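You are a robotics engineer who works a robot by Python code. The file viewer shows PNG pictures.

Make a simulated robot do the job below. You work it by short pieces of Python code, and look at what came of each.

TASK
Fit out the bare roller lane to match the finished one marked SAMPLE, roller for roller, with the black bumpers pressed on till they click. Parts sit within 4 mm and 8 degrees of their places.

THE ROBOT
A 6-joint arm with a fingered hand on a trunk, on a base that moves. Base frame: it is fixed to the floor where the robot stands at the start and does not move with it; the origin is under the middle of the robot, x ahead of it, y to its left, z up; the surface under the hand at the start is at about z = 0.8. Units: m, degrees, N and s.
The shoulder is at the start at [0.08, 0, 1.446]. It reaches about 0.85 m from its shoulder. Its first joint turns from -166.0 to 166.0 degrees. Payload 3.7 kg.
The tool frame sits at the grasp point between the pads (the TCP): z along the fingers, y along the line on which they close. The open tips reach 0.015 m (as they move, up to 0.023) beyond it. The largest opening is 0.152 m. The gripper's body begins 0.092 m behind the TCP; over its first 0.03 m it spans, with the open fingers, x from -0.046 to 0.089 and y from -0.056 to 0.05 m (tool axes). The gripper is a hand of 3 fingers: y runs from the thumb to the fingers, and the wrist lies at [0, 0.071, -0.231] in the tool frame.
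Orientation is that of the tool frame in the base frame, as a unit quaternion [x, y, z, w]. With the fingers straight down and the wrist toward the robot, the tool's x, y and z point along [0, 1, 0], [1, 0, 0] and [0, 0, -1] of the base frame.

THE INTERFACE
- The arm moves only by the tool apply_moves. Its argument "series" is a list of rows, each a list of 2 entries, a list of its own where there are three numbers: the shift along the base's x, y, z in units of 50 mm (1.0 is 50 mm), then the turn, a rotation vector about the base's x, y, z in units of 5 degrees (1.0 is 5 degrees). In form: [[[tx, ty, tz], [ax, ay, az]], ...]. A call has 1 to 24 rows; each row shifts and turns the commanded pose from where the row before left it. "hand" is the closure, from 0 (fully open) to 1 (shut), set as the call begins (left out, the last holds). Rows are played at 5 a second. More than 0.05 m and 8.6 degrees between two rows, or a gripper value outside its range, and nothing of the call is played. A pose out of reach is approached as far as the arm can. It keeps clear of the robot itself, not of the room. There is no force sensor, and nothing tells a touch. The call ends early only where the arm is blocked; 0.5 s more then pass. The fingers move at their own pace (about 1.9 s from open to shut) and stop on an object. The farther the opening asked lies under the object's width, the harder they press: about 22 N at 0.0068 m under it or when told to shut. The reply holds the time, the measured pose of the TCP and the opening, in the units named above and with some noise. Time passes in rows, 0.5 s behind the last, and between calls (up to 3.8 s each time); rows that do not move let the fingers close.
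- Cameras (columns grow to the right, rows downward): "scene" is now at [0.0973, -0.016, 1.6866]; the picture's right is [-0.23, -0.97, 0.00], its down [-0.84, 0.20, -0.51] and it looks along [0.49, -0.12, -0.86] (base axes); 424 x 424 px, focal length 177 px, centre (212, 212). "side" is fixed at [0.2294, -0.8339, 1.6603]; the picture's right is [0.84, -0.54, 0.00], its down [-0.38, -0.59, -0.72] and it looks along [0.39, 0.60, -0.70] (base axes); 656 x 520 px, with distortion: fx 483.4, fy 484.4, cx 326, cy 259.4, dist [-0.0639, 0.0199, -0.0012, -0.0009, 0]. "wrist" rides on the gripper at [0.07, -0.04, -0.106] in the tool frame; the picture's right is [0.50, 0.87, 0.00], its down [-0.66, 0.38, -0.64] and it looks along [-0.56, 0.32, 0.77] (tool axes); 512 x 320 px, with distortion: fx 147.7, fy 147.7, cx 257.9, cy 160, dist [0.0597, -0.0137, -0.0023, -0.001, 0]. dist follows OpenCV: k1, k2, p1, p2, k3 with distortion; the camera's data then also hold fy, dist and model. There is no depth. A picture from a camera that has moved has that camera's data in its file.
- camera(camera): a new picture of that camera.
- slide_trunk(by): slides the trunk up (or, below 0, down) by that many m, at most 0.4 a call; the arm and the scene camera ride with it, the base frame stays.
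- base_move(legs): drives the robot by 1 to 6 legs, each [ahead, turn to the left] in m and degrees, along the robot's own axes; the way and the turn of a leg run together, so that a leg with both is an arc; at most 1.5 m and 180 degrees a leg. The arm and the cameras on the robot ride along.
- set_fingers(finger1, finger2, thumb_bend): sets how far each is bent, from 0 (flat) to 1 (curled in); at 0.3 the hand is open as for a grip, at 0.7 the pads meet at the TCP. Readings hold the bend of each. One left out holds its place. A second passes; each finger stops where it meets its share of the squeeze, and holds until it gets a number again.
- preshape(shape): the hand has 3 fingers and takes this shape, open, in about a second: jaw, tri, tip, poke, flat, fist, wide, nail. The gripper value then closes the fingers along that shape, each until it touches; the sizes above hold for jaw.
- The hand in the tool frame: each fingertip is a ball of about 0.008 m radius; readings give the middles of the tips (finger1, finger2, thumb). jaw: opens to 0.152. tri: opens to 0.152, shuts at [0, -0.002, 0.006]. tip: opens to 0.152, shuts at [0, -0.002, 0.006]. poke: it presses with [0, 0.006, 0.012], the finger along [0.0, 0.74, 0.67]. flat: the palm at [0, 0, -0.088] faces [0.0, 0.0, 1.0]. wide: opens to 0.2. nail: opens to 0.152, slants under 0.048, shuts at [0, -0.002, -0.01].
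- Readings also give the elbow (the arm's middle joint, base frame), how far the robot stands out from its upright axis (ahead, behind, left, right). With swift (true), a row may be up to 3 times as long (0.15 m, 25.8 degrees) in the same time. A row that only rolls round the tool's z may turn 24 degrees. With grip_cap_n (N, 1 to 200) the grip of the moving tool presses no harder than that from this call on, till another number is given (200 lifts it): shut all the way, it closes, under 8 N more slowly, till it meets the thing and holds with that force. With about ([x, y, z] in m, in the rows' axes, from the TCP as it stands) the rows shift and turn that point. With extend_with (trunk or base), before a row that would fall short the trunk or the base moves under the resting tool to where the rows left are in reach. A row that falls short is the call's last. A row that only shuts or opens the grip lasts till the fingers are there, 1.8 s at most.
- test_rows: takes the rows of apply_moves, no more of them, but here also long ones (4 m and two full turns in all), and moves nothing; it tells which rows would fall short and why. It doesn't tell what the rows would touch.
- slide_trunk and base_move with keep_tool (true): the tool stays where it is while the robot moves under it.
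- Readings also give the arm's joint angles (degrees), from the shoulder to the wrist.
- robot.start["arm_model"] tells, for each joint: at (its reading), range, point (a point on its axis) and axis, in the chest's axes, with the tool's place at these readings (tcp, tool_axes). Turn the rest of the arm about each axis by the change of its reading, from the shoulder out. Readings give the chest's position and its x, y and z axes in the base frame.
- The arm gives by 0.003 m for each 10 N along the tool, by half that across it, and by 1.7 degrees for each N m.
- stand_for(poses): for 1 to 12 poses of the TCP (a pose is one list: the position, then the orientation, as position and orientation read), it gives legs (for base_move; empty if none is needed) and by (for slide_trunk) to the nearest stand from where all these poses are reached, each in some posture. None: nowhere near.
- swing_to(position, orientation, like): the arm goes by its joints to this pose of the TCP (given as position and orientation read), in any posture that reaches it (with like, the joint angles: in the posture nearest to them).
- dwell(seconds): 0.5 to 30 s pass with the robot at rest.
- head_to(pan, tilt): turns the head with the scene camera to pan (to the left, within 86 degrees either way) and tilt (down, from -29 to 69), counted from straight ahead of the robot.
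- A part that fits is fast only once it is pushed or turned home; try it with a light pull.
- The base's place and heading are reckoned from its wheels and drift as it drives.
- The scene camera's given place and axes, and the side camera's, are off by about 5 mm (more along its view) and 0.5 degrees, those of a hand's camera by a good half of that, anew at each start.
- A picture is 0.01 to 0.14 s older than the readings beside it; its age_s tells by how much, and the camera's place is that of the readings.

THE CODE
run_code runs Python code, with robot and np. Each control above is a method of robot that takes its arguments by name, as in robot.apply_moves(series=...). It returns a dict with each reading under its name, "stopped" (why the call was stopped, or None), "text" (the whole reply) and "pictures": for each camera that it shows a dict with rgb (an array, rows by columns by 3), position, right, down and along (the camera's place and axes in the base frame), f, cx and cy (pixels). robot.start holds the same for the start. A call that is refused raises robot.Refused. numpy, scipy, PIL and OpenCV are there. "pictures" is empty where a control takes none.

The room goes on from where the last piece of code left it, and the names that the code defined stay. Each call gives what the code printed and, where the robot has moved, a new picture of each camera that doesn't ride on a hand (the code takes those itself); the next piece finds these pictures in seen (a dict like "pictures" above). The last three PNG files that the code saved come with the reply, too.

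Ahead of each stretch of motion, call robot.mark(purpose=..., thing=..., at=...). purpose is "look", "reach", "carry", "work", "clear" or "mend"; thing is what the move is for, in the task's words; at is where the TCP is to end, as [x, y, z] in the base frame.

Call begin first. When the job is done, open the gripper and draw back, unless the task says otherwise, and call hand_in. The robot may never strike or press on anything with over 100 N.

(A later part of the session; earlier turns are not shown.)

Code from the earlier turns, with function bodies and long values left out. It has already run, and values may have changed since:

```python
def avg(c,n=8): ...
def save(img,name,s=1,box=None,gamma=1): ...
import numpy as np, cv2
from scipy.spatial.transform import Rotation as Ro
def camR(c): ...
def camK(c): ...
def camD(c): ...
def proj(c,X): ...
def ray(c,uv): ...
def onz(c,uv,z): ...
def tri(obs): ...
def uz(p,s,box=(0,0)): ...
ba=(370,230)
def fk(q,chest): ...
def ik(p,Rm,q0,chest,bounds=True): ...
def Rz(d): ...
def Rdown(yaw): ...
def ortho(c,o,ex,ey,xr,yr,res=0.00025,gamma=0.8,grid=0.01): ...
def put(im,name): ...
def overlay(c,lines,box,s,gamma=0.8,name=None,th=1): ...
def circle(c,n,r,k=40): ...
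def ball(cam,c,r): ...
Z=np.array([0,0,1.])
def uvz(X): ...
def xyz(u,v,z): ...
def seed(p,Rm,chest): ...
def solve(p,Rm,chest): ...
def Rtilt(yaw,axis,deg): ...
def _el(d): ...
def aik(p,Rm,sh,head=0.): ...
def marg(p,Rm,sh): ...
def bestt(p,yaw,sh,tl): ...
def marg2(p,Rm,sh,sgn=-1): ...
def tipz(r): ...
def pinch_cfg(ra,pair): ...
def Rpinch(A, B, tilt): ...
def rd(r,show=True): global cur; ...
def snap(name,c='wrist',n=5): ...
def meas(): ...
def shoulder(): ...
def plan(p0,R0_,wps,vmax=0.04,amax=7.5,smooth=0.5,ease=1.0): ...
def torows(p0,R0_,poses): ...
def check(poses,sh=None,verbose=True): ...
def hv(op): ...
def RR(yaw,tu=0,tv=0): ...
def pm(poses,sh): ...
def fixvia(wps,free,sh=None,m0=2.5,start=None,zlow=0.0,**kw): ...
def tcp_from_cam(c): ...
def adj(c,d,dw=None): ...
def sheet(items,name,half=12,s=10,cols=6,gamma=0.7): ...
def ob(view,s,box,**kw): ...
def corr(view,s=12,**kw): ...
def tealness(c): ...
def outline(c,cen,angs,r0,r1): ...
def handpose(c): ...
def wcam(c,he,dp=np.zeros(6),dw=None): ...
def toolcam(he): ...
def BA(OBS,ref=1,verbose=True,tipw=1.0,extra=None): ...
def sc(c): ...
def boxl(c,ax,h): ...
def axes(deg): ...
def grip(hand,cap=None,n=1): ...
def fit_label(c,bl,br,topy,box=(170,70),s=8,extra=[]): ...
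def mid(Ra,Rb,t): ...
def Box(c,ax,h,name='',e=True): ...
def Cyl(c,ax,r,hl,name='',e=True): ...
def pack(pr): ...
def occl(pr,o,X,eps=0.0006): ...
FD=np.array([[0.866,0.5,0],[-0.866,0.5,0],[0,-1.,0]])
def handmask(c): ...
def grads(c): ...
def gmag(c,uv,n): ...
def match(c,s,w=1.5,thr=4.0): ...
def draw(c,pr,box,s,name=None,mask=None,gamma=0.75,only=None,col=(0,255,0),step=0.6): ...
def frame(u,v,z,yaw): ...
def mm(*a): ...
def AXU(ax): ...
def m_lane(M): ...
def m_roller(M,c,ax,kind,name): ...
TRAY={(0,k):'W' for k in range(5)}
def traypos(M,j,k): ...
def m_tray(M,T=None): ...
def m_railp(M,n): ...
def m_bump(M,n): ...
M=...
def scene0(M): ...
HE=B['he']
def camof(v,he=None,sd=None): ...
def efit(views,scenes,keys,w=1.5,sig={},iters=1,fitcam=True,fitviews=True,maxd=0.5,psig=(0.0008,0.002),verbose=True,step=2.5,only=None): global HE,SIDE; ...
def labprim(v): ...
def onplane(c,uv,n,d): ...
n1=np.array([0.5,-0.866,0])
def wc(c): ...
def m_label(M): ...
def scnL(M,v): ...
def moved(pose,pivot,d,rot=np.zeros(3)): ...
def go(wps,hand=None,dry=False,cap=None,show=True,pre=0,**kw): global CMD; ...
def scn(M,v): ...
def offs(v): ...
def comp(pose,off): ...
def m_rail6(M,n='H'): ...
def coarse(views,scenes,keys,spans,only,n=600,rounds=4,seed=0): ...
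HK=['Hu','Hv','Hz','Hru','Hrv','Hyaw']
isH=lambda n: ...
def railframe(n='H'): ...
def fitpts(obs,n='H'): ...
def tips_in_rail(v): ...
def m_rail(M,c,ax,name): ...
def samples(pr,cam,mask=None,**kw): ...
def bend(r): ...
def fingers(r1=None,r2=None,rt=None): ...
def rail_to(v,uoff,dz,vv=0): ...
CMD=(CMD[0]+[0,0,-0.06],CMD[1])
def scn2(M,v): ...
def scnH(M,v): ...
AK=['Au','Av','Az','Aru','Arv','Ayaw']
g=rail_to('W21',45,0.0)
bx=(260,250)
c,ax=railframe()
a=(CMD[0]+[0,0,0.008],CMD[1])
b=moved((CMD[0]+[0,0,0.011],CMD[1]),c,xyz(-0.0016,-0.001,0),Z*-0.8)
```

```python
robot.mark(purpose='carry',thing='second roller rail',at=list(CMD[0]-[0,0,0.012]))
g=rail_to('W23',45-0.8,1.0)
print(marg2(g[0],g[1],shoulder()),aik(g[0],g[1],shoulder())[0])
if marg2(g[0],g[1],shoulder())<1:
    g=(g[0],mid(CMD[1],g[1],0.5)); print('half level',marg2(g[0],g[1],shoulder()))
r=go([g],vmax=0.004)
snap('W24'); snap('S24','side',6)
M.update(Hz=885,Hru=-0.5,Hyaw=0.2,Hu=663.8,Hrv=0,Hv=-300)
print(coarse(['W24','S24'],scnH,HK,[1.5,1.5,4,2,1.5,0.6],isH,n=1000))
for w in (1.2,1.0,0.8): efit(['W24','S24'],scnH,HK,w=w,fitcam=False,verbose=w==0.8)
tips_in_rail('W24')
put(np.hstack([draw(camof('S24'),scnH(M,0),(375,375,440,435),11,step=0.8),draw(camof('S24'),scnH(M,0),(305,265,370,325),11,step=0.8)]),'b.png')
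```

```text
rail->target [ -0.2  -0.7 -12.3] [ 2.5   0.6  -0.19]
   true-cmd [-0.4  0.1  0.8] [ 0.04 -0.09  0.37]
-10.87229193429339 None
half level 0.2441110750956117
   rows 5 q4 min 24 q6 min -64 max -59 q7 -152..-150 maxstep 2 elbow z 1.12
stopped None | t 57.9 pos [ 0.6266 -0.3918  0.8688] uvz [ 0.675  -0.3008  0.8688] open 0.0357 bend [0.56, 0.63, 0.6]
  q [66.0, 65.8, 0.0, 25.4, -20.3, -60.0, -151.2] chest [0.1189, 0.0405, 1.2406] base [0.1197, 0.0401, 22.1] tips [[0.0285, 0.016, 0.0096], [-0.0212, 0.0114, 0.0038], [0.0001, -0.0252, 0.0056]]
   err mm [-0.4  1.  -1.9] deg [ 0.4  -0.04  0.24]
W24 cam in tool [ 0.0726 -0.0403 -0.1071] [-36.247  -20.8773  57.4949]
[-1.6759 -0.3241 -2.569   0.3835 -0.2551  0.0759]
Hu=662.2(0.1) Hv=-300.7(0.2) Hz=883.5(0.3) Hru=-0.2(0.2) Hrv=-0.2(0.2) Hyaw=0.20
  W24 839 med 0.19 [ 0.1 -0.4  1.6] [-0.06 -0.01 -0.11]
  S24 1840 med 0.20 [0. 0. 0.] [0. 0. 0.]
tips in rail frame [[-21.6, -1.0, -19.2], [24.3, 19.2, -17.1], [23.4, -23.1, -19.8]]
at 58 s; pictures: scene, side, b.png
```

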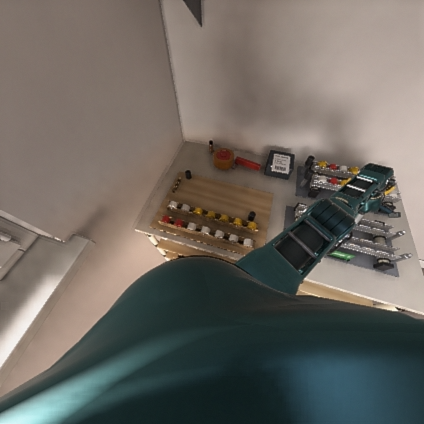

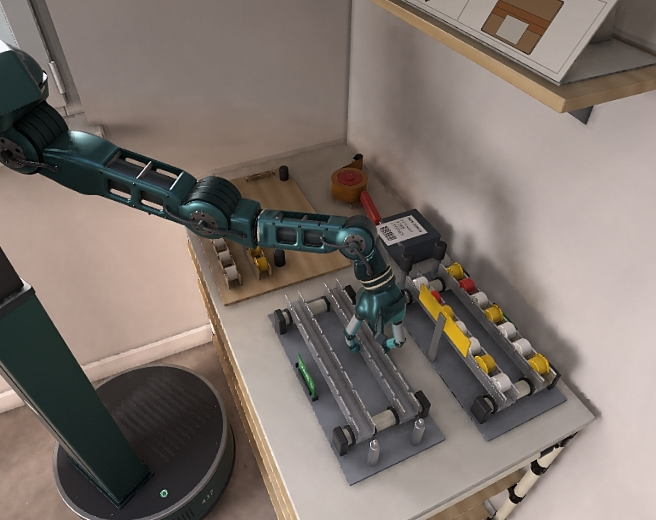

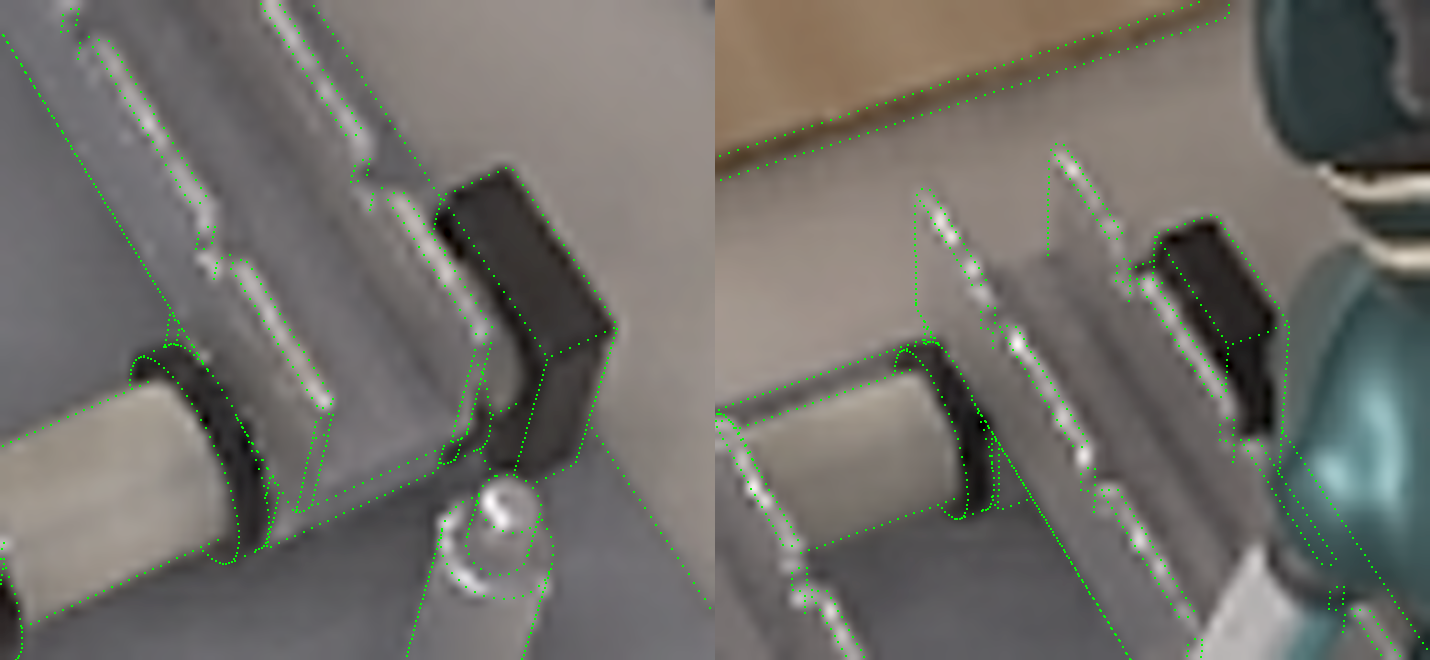

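```python
r=go([(CMD[0]+xyz(0.0012,0,0.0005),CMD[1])],show=False)
robot.mark(purpose='clear',thing='second roller rail',at=list(CMD[0]+[0,0,0.045]))
r=go([(CMD[0]+[0,0,0.045],CMD[1])],hand=hv(0.062),pre=1,vmax=0.03,ease=0.6)
M.update(Bu=663,Bv=-300.7,Bz=883.5,Bru=0,Brv=0,Byaw=0.2)
Rb=RR(178); gB=xyz(M['bLu'],M['bLv'],M['bLz']-12)*1e-3-Rb@np.array([0,0,0.006])
robot.mark(purpose='reach',thing='black bumper',at=list(gB))
wp=[(xyz(0.70,-0.05,0.925),RR(128,0,1)),(xyz(0.73,0.22,0.915),RR(158)),(gB+[0,0,0.045],Rb)]
wp=fixvia(wp,[0,1],vmax=0.045)
r=go(wp,vmax=0.045)
snap('W25'); snap('S25','side',6)
def scn3(M,v): return m_lane(M)+m_tray(M)+m_rail6(M,'A')+m_rail6(M,'B')+m_bump(M,'bL')+m_bump(M,'bR')+m_label(M)
BK=['Bu','Bv','Bz','Bru','Brv','Byaw']
for w in (1.5,1.2,1.0): efit(['W25','S25'],scn3,['bLu','bLv','bLz']+BK,w=w,fitcam=False,verbose=w==1,sig=dict(bLz=0.5,Bz=0.5,Bru=0.2,Brv=0.3))
draw(camof('W25'),scn3(M,0),(0,0,512,280),3,'a.png',handmask(W25),step=1.0)
draw(camof('S25'),scn3(M,0),(260,260,440,480),6,'b.png',step=2.5);
```

```text
err mm [-0.7  0.6 -1.2] deg [0.22 0.14 0.25]
   rows 3 q4 min 28 q6 min -69 max -63 q7 -154..-152 maxstep 5 elbow z 1.13
stopped None | t 60.7 pos [ 0.627  -0.3921  0.9133] uvz [ 0.6755 -0.301   0.9133] open 0.0609 bend [0.53, 0.54, 0.54]
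  q [65.8, 65.5, 0.0, 35.7, -18.8, -69.4, -154.7] chest [0.1186, 0.0408, 1.2406] base [0.1197, 0.0401, 22.1] tips [[0.0344, 0.0205, 0.0051], [-0.0333, 0.0186, 0.0057], [-0.0001, -0.0396, 0.0059]]
   err mm [-1.1  0.7 -2.9] deg [ 0.15 -0.    0.36]
   via shift [0. 0. 0. 0. 0. 0. 0. 0. 0. 0.] margins [11. 15. 14. 14. 15. 15. 16. 15. 14. 15. 16. 16. 16. 16. 16. 16. 13.]
   rows 17 q4 min 46 q6 min -96 max -69 q7 -158..-156 maxstep 13 elbow z 1.01
stopped None | t 64.8 pos [0.7888 0.2746 0.8824] uvz [0.7429 0.3817 0.8824] open 0.0608 bend [0.53, 0.54, 0.54]
  q [1.2, 56.0, 0.0, 49.3, -15.6, -68.5, -155.9] chest [0.1185, 0.041, 1.2406] base [0.1197, 0.0401, 22.1] tips [[0.0344, 0.0205, 0.0051], [-0.0333, 0.0186, 0.0057], [-0.0001, -0.0396, 0.0059]]
   err mm [-0.1  0.1 -1.8] deg [0.14 0.18 0.06]
W25 cam in tool [ 0.0698 -0.0389 -0.1074] [-36.2568 -20.8641  57.3954]
bLu=743.7(0.4) bLv=381.6(0.6) bLz=845.2(0.5) Bu=663.6(0.3) Bv=-301.1(0.7) Bz=883.4(0.5) Bru=-0.0(0.2) Brv=-0.2(0.3) Byaw=0.29
  W25 379 med 0.27 [-0.2  0.3  0.8] [ 0.01  0.05 -0.  ]
  S25 2893 med 0.25 [0. 0. 0.] [0. 0. 0.]
at 65 s; pictures: scene, side, a.png, b.png
```

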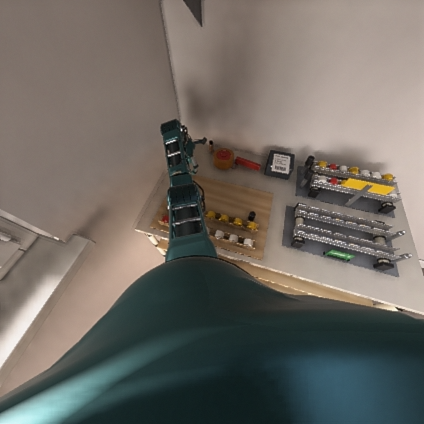

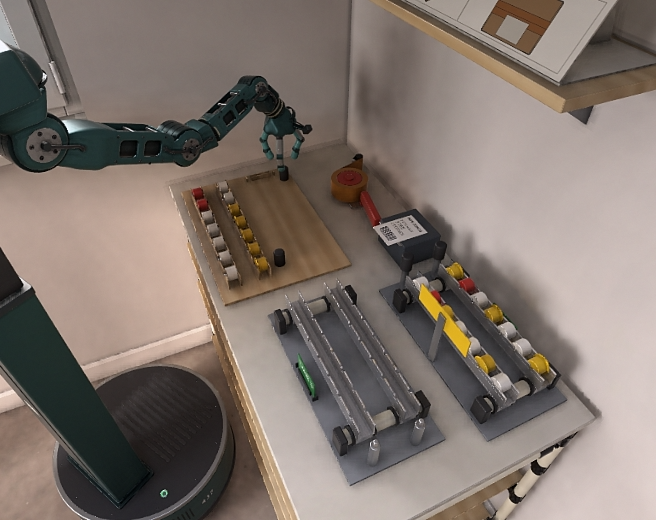

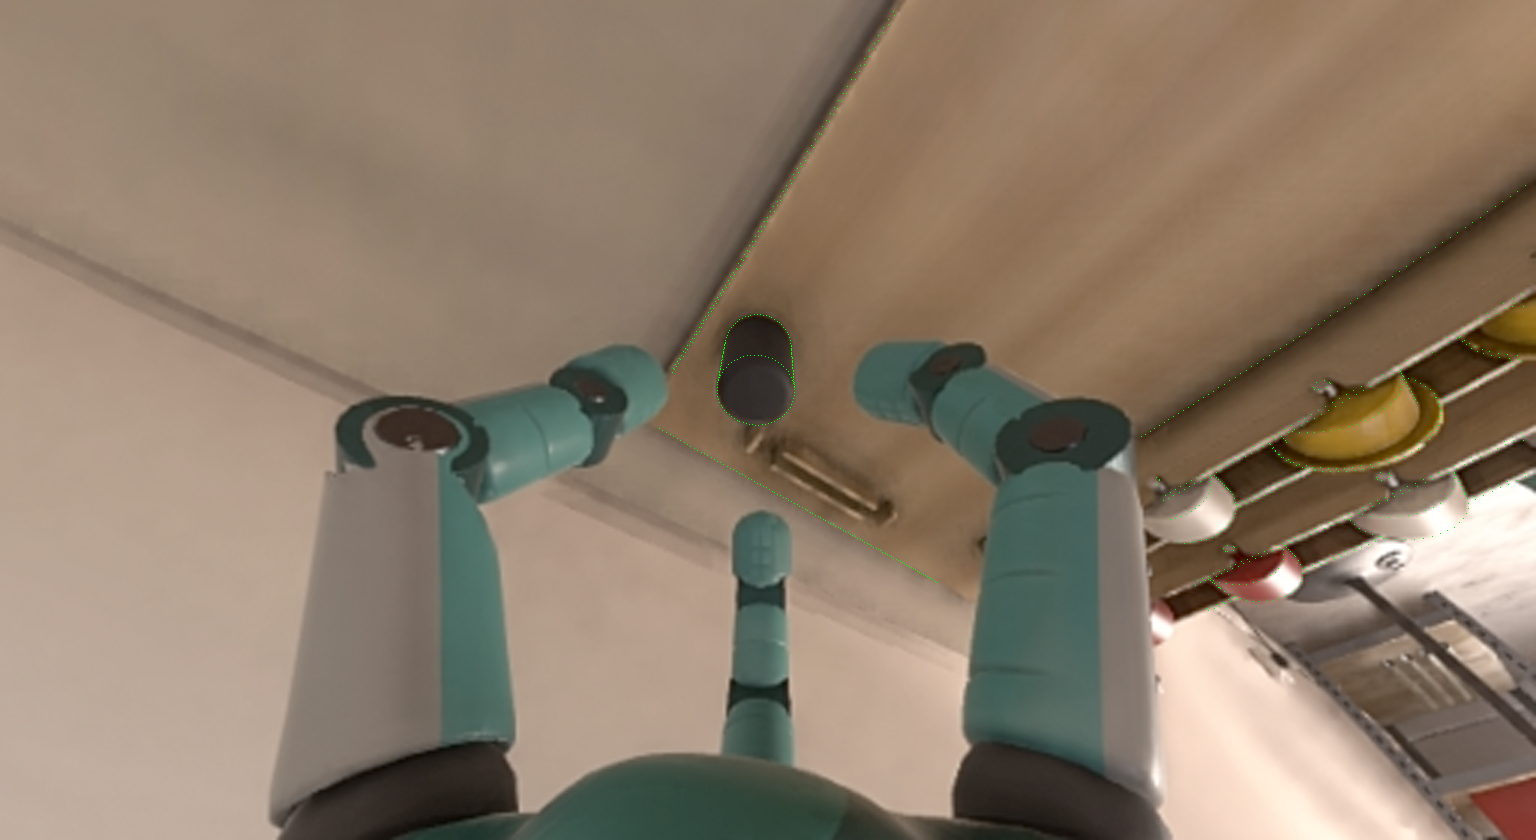

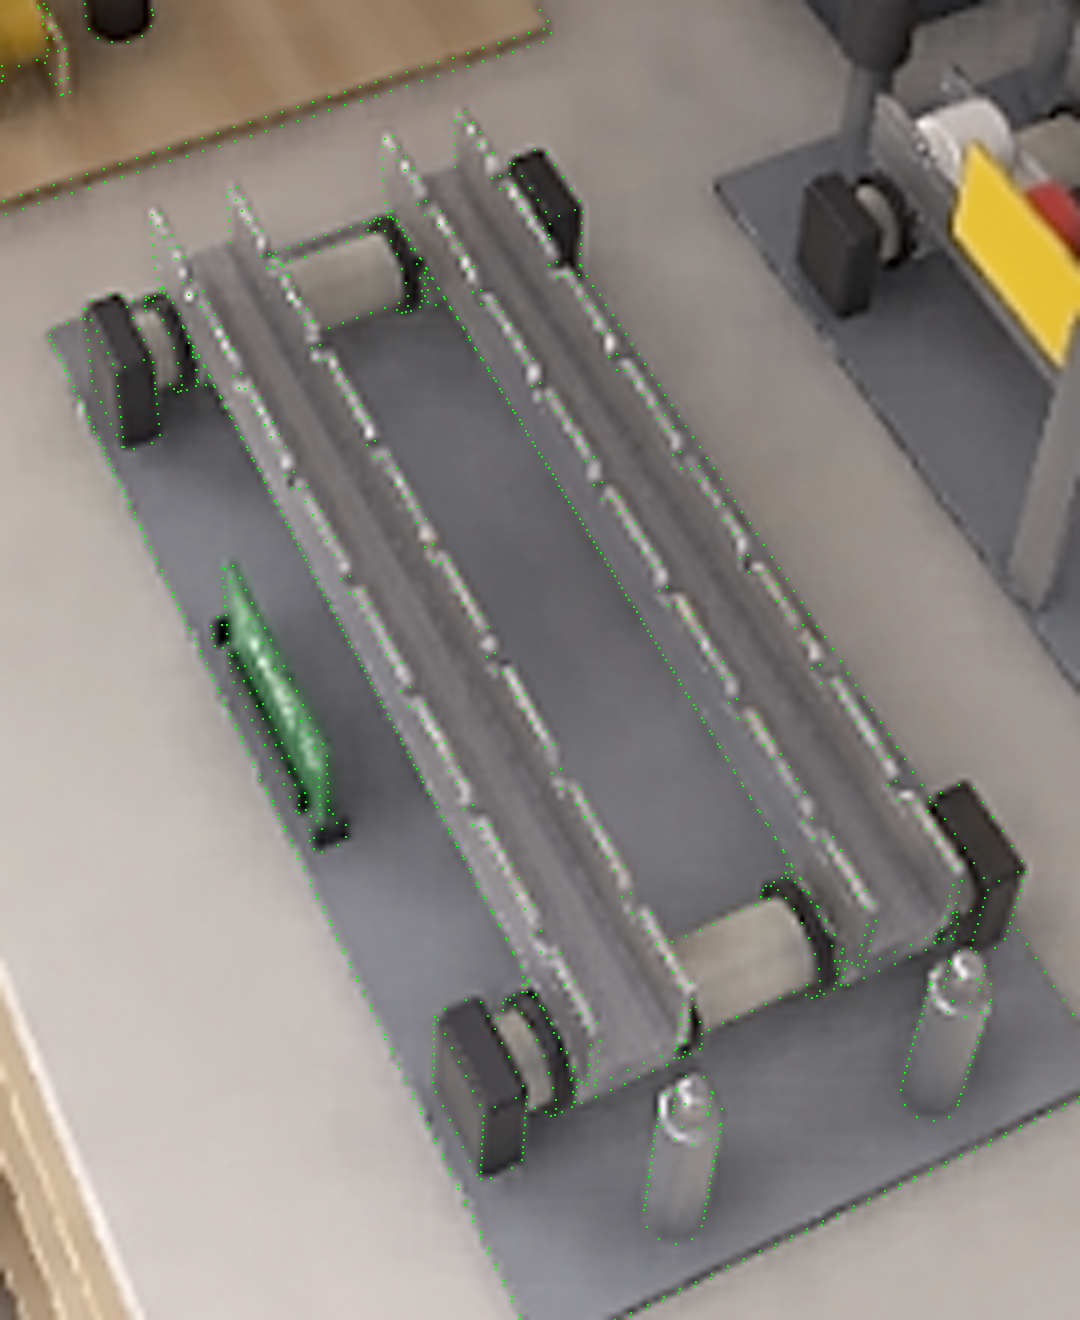

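```python
LK=['lu','lv','lz','lyaw']
SAMP={-1:['Y-','R','W','Y-','W','W','Y-'],1:['W','R','Y+','W','W','Y+','W']}   # in the lane's own frame, from the bumper end; -1 = label side
def m_sample(M):
    MM=dict(M); MM.update(lu=M['Su'],lv=M['Sv'],lz=M['lz'],lyaw=180+M['Syaw'])
    pr=[p[:4]+('S'+p[4],p[5]) for p in m_lane(MM)]
    o,ax,F=frame(MM['lu'],MM['lv'],MM['lz'],MM['lyaw'])
    for s in (-1,1):
        pr+=m_rail(M,F(s*45,0,M['Srz']),ax,'Srail')
        for k,kind in enumerate(SAMP[s]): pr+=m_roller(M,F(s*45,(k-3)*46,M['Srz']-M['Sad']),ax,kind,'Sroll')
        pr.append(Cyl(F(s*M['pu'],M['pv'],M['Sbt']-M['Bh']/2),ax,M['Br']*1e-3,M['Bh']/2e3,'Sbump'))
    pr.append(Box(F(M['hu'],0,25),ax,mm(1.5,40,25),'Slab'))
    return pr
p=onz(sc(S25),uz((55,365),6,ba),0.8037); q=onz(sc(S25),uz((708,1265),6,ba),0.8037); print(uvz(p),uvz(q))
M.update(Su=float(uvz((p+q)/2)[0]*1e3+100),Sv=float(uvz(p)[1]*1e3-221),Syaw=0.2,Srz=79.7,Sad=7.5,Sbt=106)
scnS=lambda M,v:m_sample(M)
print(coarse(['S25'],scnS,['Su','Sv','Syaw'],[4,4,1],None))
for w in (2,1.5,1.2,1.0): efit(['S25','W7'],scnS,['Su','Sv','Syaw','Srz','Sad','Sbt'],w=w,fitcam=False,fitviews=False,verbose=w==1,maxd=0.6)
draw(camof('S25'),m_sample(M),(370,230,580,450),6,'a.png',step=1.0);
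```

```text
[ 0.7861 -0.1414  0.8037] [ 0.7894 -0.5563  0.8037]
[-1.111   4.9993  0.1701]
Su=886.2(0.2) Sv=-357.5(0.2) Syaw=0.23 Srz=80.4(0.3) Sad=7.2(0.4) Sbt=107.7(1.0)
  S25 1642 med 0.35 [0. 0. 0.] [0. 0. 0.]
  W7 298 med 0.37 [ 0.4 -0.2  0.4] [ 0.02 -0.01 -0.03]
at 65 s; pictures: a.png
```

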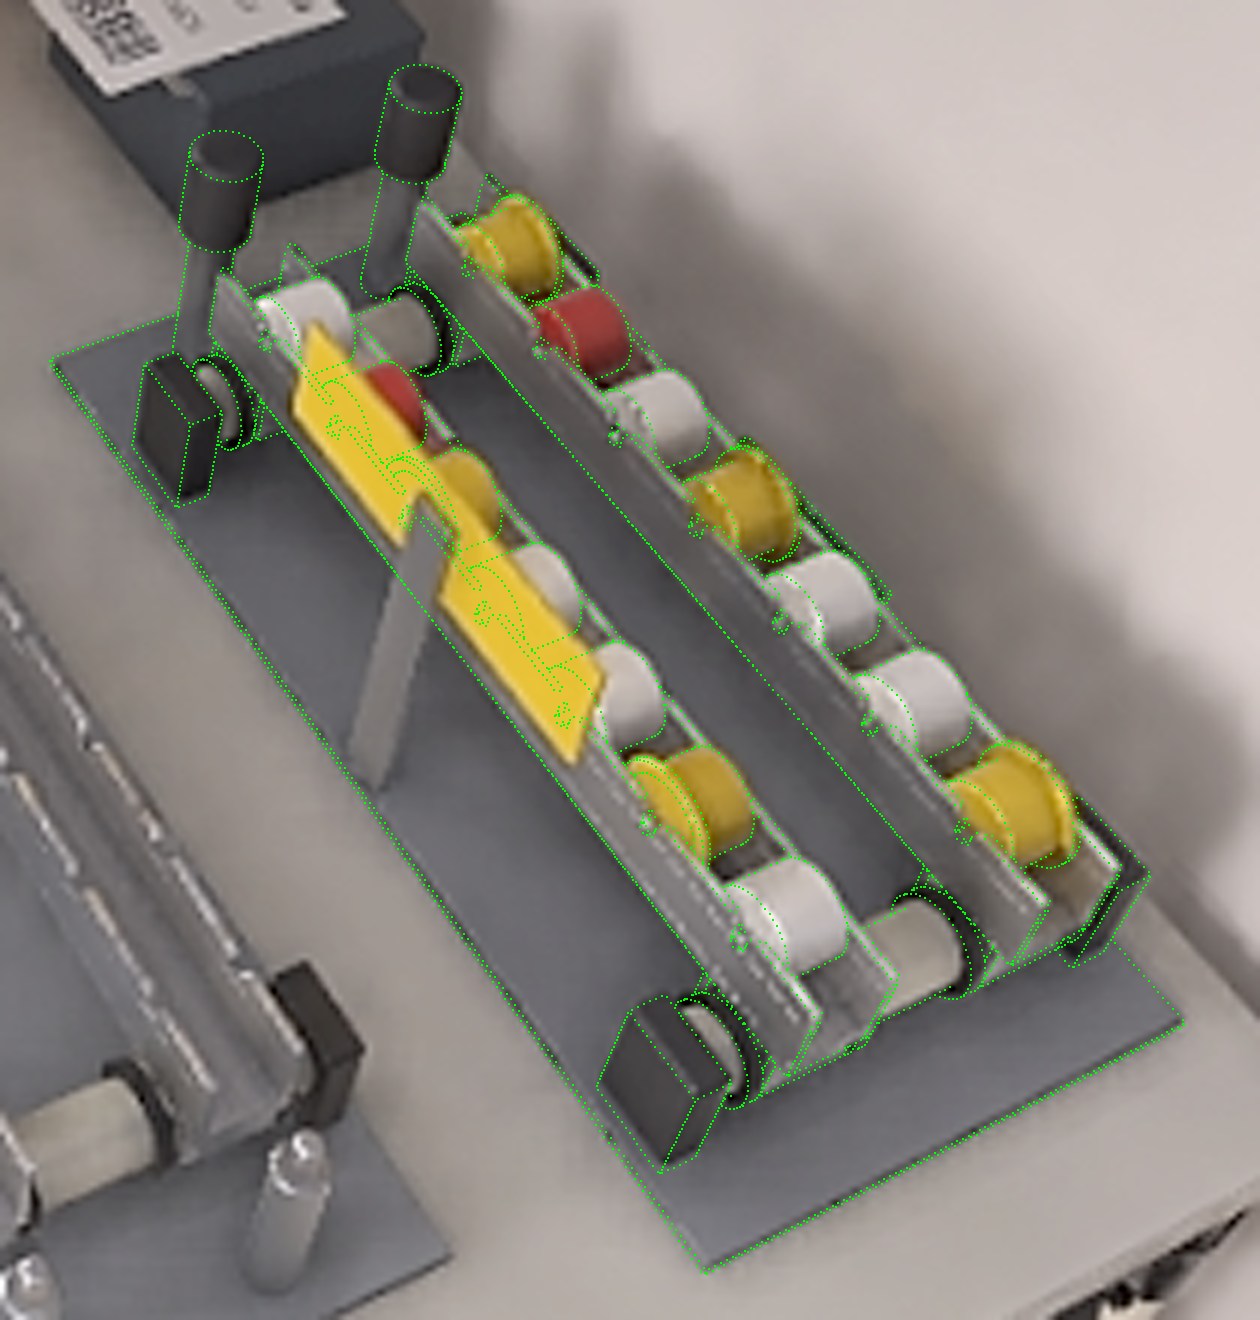

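```python
tc=toolcam(HE)
for nm,px in [('45 knuckle',uz((389,427),3)),('45 distal',uz((567,381),3))]: print('thumb',nm,(onplane(tc,px,np.array([1.,0,0]),0.0105)*1000).round(1))
for nm,px in [('45 knuckle',uz((1081,431),3)),('45 distal',uz((967,356),3))]:
    X=onplane(tc,px,n1,0.0105); print('f1',nm,round(X@FD[0]*1000,1),round(X[2]*1000,1))
lib11=r'''
_r=np.array([8.1,28.5,45,83.7])
FJ={2:np.array([[19.8,-14.9,41.9,-39.6],[37.8,-15.4,56.7,-42.9],[51,-16.3,64,-46],[79,-17.6,68.1,-48.3]]),
    0:np.array([[25.5,-12.5,42,-40.6],[45.4,-12,55.9,-43.1],[59,-14,63,-46.5],[80,-17.5,69.1,-49.8]])}
FJ[1]=FJ[0]
def fpts(i,r):
    "sample spheres of finger i with tip radius r (m): centres (tool), radii"
    t=FJ[i]; rr=r*1e3
    j=np.array([np.interp(rr,_r,t[:,k]) for k in range(4)])
    if rr<8.1: j=t[0]+(t[0]-t[1])*(8.1-rr)/20.4
    P=np.array([[rr,6],j[:2],j[2:],[43,-88]])*1e-3; rad=[0.008,0.0088,0.010,0.012]; C=[];Rr=[]
    for a,n in ((0,7),(1,7),(2,4)):
        s=np.linspace(0,1,n,endpoint=False)[:,None]; q=P[a]+(P[a+1]-P[a])*s
        C.append(q[:,:1]*FD[i]+q[:,1:]*np.array([0,0,1.])); Rr.append(rad[a]+(rad[a+1]-rad[a])*s[:,0])
    return np.concatenate(C),np.concatenate(Rr)
def sdf(pr,X):
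    out=np.full(len(X),9.); who=np.zeros(len(X),int); cen=X.mean(0)
    for n,(k,c,ax,h,nm,e) in enumerate(pr):
        l=(X-c)@ax.T
        q=np.abs(l)-h if k=='b' else np.c_[np.hypot(l[:,0],l[:,1])-h[0],np.abs(l[:,2])-h[2]]
        d=np.linalg.norm(np.maximum(q,0),axis=1)+np.minimum(q.max(1),0)
        who[d<out]=n; out=np.minimum(out,d)
    return out,who
def clear(pr,pose,rs):
    res=[]
    for i,r in enumerate(rs):
        C,Rr=fpts(i,r); d,w=sdf(pr,pose[0]+C@pose[1].T); d=d-Rr; j=d.argmin(); res.append((round(float(d[j]*1e3),1),pr[w[j]][4],int(j)))
    return res
def pinch(ia,ib,alpha,span=0.047):
    "finger ia at alpha degrees off the pinch line, ib at 60-alpha"
    ra=span*np.sin(np.radians(60-alpha))/0.866; rb=span*np.sin(np.radians(alpha))/0.866
    A=FD[ia]*ra+[0,0,0.006]; Bq=FD[ib]*rb+[0,0,0.006]
    e=(A-Bq)/np.linalg.norm(A-Bq); zt=np.array([0,0,1.]); ic=3-ia-ib
    n=FD[ic]-e*(FD[ic]@e); n/=np.linalg.norm(n)
    return dict(ia=ia,ib=ib,ic=ic,ra=ra,rb=rb,c=(A+Bq)/2,e=e,n=n,alpha=alpha,hand=np.sign(np.cross(e,n)[2]))
def ppose(G,c,tau,gam,sgn=1,yaw=0,lat=0.0):
    "pinch line along sgn*V (finger a on that side), tau about U (+: fingers point to +V), gam: top of hand leans to the free finger"
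    ax=axes(yaw); e=sgn*ax[1]; zt=-Z; n=np.cross(zt,e)*G['hand']
    R_=np.c_[e,n,zt]@np.c_[G['e'],G['n'],[0,0,1.]].T
    R_=Ro.from_rotvec(np.cross(Z,n)*np.radians(gam)).as_matrix()@R_
    R_=Ro.from_rotvec(ax[0]*np.radians(tau)).as_matrix()@R_
    return c+n*lat-R_@G['c'],R_
def radii(G,oa,ob,rc):
    rs=[0,0,0]; rs[G['ia']]=G['ra']+oa/np.cos(np.radians(G['alpha'])); rs[G['ib']]=G['rb']+ob/np.cos(np.radians(60-G['alpha'])); rs[G['ic']]=rc; return rs
LANE={}
def slotpos(M,n,k):
    c,ax=railframe(n); return c+ax[1]*(k-3)*M['qp']*1e-3-ax[2]*0.0074,ax
def m_placed(M,Ld=None):
    pr=[]
    for (n,k),kind in (LANE if Ld is None else Ld).items():
        c,ax=slotpos(M,n,k); pr+=m_roller(M,c+ax[0]*M.get('d%s%d'%(n,k),0)*1e-3,ax,kind,'r%s%d'%(n,k))
    return pr
'''
open('lib11.py','w').write(lib11); exec(lib11)
M.update(Aru=0,Arv=0,Bru=0,Brv=0,Az=883.6,Bz=883.6)
def near(pr,c,d=0.11): return [p for p in pr if np.linalg.norm(np.maximum(np.abs(p[2]@(c-p[1]))-p[3],0))<d]
for alpha in (30,20,15,10):
  G=pinch(1,2,alpha); print('alpha',alpha,'ra %.1f rb %.1f'%(G['ra']*1e3,G['rb']*1e3),'yaw %.0f'%np.degrees(np.arctan2(*ppose(G,xyz(0,0,0),0,0)[1][1::-1,1])))
  for gam,lat in ((0,0.0),(0,0.0015),(6,0.001),(12,0.0)):
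    c=traypos(M,1,2); T=dict(TRAY); del T[(1,2)]; pr=near(m_tray(M,T),c)
    rc=(0.028-G['rb']*np.sin(np.radians(60-alpha)))/np.cos(np.radians(30-alpha))
    a=clear(pr,ppose(G,c,7,gam,lat=lat),radii(G,0.004,0.004,rc))
    c=slotpos(M,'B',3)[0]; pr=near(m_rail6(M,'A')+m_rail6(M,'B')+m_placed(M,{('B',2):'Y+',('A',2):'W',('A',3):'Y-',('A',4):'W'}),c)
    b=clear(pr,ppose(G,c,-24,gam,lat=lat),radii(G,0.006,0.002,rc))
    print('  gam',gam,'lat',lat,'rc %.0f'%(rc*1e3),'pick',a,'place',b)
```

```text
thumb 45 knuckle [ 10.5 -65.1 -46.7]
thumb 45 distal [ 10.5 -50.2 -17.4]
f1 45 knuckle 64.7 -47.2
f1 45 distal 58.9 -14.4
alpha 30 ra 27.1 rb 27.1 yaw 112
  gam 0 lat 0.0 rc 14 pick [(3.6, 'twall', 0), (0.7, 'twall', 3), (0.1, 'twall', 4)] place [(3.9, 'Blow', 0), (-8.6, 'Bwall', 9), (0.3, 'rB2', 0)]
  gam 0 lat 0.0015 rc 14 pick [(5.1, 'twall', 0), (2.1, 'twall', 3), (0.9, 't11', 5)] place [(5.4, 'Blow', 0), (-7.1, 'Bwall', 9), (0.3, 'rB2', 0)]
  gam 6 lat 0.001 rc 14 pick [(2.0, 't02', 9), (2.6, 'twall', 2), (1.0, 't11', 5)] place [(4.5, 'Blow', 0), (-4.6, 'Bwall', 9), (0.4, 'rB2', 0)]
  gam 12 lat 0.0 rc 14 pick [(-2.4, 't02', 10), (2.3, 'twall', 2), (1.1, 't11', 5)] place [(3.0, 'Blow', 0), (-2.9, 'Bslot', 7), (0.5, 'rB2', 0)]
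alpha 20 ra 34.9 rb 18.6 yaw 122
  gam 0 lat 0.0 rc 16 pick [(3.6, 'twall', 0), (2.7, 'twall', 2), (-2.1, 'twall', 4)] place [(3.7, 'Bwall', 0), (-3.7, 'Bwall', 9), (0.3, 'rB2', 0)]
  gam 0 lat 0.0015 rc 16 pick [(5.1, 'twall', 0), (3.4, 't13', 4), (-0.7, 'twall', 5)] place [(5.2, 'Bwall', 0), (-2.2, 'Bwall', 9), (0.3, 'rB2', 0)]
  gam 6 lat 0.001 rc 16 pick [(2.7, 'twall', 8), (3.6, 't13', 4), (0.3, 'twall', 4)] place [(4.5, 'Bslot', 0), (0.3, 'Bslot', 8), (0.4, 'rB2', 0)]
  gam 12 lat 0.0 rc 16 pick [(-0.9, 'twall', 9), (3.8, 't13', 4), (0.8, 'twall', 4)] place [(3.1, 'Bslot', 0), (1.4, 'Bslot', 7), (0.5, 'rB2', 0)]
alpha 15 ra 38.4 rb 14.0 yaw 127
  gam 0 lat 0.0 rc 19 pick [(3.5, 'twall', 0), (3.5, 'twall', 2), (-3.3, 'twall', 4)] place [(3.7, 'Bwall', 0), (-1.5, 'Bwall', 9), (0.2, 'rB2f', 0)]
  gam 0 lat 0.0015 rc 19 pick [(5.0, 'twall', 0), (3.6, 't13', 4), (-1.9, 'twall', 5)] place [(5.2, 'Bwall', 0), (0.0, 'Bwall', 9), (0.3, 'rB2', 0)]
  gam 6 lat 0.001 rc 19 pick [(2.5, 'twall', 8), (3.8, 't13', 4), (-0.9, 'twall', 4)] place [(4.6, 'Bwall', 0), (2.3, 'Bslot', 7), (0.4, 'rB2', 0)]
  gam 12 lat 0.0 rc 19 pick [(-1.0, 'twall', 9), (3.9, 't13', 3), (-0.3, 'twall', 4)] place [(3.1, 'Bslot', 0), (3.4, 'Bslot', 7), (0.4, 'rB2f', 0)]
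alpha 10 ra 41.6 rb 9.4 yaw 132
  gam 0 lat 0.0 rc 22 pick [(3.5, 'twall', 0), (3.9, 't13', 3), (-4.6, 'twall', 4)] place [(4.1, 'Bwall', 0), (0.8, 'Bwall', 9), (-0.1, 'rB2f', 1)]
  gam 0 lat 0.0015 rc 22 pick [(5.0, 'twall', 0), (3.8, 't13f', 3), (-3.1, 'twall', 5)] place [(5.5, 'Bwall', 0), (2.3, 'Bwall', 9), (0.3, 'rB2', 0)]
  gam 6 lat 0.001 rc 22 pick [(2.6, 'twall', 8), (3.5, 't13f', 3), (-2.1, 'twall', 4)] place [(4.6, 'Bwall', 0), (4.0, 'Bwall', 9), (0.5, 'rB2', 0)]
  gam 12 lat 0.0 rc 22 pick [(-0.8, 'twall', 9), (3.4, 't13f', 4), (-1.5, 'twall', 4)] place [(3.1, 'Bwall', 0), (1.9, 'Bwall', 9), (0.1, 'rB2f', 0)]
at 65 s; pictures: none, as the robot has not moved
```

```python
import os
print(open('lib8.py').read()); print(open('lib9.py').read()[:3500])
snap('S26','side',3); snap('C26','scene',3)
put(overlay(S26,[],(0,0,656,520),2,0.8),'a.png')
put(overlay(C26,[],(0,0,424,424),2,0.8),'b.png')
put(overlay(W25,[],(0,0,512,320),2.5,0.8),'c.png') if False else put(cv2.resize(W25['rgb'].astype(np.uint8),None,fx=2.5,fy=2.5,interpolation=cv2.INTER_CUBIC),'c.png')
```

```text
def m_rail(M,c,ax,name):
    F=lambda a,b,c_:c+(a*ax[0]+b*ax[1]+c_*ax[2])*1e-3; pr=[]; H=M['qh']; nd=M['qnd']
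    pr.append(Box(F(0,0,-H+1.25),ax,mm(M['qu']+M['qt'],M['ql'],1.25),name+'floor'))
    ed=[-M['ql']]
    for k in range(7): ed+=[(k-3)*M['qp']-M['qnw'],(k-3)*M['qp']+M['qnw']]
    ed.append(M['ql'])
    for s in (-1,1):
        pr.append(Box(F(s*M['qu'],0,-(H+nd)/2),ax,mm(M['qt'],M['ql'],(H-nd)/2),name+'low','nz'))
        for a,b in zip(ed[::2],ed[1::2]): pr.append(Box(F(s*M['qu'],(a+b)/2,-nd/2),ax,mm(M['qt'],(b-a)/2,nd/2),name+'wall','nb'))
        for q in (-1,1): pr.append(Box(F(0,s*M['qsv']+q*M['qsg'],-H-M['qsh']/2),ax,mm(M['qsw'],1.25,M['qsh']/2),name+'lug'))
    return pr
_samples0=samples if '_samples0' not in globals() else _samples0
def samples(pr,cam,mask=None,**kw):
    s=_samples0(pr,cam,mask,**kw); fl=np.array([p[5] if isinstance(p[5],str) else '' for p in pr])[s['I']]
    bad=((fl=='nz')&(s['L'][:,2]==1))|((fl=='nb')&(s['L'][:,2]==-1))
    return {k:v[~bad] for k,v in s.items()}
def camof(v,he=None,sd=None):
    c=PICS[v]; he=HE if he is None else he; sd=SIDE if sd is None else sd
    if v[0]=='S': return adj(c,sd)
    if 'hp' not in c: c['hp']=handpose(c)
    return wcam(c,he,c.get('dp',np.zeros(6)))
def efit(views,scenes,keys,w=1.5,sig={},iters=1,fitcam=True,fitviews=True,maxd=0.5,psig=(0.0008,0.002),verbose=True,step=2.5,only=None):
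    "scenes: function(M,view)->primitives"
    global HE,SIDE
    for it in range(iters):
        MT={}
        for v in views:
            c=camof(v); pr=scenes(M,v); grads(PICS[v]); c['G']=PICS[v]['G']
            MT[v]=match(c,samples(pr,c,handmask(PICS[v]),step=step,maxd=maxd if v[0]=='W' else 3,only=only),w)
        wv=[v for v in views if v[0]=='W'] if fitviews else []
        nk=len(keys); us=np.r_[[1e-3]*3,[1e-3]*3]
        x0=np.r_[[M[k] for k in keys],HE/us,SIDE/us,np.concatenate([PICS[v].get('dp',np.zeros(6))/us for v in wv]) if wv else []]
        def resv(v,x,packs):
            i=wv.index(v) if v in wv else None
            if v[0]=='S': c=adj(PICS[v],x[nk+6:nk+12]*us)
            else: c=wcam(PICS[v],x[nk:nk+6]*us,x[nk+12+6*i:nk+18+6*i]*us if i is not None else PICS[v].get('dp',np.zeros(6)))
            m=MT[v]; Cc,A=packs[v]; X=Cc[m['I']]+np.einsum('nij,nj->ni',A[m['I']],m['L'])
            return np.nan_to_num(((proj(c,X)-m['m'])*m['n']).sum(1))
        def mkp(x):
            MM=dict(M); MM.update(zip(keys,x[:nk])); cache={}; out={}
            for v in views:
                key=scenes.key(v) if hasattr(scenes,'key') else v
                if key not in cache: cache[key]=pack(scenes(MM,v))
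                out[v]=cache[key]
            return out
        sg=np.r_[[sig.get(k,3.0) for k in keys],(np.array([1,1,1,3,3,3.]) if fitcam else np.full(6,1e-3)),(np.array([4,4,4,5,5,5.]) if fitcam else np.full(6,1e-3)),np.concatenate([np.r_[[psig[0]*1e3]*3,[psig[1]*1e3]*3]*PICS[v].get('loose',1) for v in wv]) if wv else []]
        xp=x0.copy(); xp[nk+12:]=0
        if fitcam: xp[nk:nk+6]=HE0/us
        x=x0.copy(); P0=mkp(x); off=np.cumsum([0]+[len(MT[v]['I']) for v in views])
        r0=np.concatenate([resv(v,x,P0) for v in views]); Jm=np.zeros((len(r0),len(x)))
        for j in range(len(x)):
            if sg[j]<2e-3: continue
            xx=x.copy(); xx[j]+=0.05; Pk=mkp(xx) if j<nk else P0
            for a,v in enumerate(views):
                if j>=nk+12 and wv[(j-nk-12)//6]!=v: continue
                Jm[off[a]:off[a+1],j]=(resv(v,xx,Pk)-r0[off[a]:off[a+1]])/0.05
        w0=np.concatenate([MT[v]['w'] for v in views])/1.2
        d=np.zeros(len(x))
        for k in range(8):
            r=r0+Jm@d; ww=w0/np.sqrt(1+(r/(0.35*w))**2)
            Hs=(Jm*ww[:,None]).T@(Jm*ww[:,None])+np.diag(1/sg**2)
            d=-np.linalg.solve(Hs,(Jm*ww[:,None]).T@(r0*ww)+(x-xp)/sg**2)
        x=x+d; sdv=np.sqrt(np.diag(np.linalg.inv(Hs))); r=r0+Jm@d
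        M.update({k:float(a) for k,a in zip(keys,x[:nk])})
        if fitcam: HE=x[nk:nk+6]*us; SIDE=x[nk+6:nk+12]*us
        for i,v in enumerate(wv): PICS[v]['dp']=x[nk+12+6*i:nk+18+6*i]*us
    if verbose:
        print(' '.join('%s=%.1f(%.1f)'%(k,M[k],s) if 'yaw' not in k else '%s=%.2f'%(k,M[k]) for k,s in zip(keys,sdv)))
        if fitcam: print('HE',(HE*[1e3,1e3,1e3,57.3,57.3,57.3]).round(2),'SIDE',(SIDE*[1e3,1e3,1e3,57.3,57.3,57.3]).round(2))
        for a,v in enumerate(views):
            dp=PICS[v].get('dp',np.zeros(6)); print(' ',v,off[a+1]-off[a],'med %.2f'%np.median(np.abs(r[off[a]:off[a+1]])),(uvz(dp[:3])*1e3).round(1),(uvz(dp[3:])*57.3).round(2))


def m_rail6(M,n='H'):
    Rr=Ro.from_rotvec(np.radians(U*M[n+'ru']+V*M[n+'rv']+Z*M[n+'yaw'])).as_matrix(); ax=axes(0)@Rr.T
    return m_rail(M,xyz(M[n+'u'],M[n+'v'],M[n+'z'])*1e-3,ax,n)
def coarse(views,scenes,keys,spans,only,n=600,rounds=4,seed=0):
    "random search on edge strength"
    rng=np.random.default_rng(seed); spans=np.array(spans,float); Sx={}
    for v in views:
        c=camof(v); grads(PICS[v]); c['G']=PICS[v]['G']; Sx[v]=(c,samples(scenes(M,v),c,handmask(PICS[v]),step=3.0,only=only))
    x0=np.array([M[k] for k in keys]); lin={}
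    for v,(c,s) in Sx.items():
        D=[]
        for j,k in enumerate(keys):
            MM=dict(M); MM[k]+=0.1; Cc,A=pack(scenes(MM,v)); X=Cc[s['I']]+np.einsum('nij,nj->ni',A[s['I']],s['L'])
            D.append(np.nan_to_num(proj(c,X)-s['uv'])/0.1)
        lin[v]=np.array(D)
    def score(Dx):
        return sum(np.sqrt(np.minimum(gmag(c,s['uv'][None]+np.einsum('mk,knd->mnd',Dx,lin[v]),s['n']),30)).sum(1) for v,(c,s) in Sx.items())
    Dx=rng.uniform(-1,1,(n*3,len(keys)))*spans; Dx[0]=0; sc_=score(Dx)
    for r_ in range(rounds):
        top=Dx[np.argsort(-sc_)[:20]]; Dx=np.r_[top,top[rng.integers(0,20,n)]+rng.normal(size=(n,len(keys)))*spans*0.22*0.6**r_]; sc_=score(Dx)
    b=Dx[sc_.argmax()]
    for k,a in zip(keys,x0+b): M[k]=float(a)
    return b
at 65 s; pictures: a.png, b.png, c.png
```

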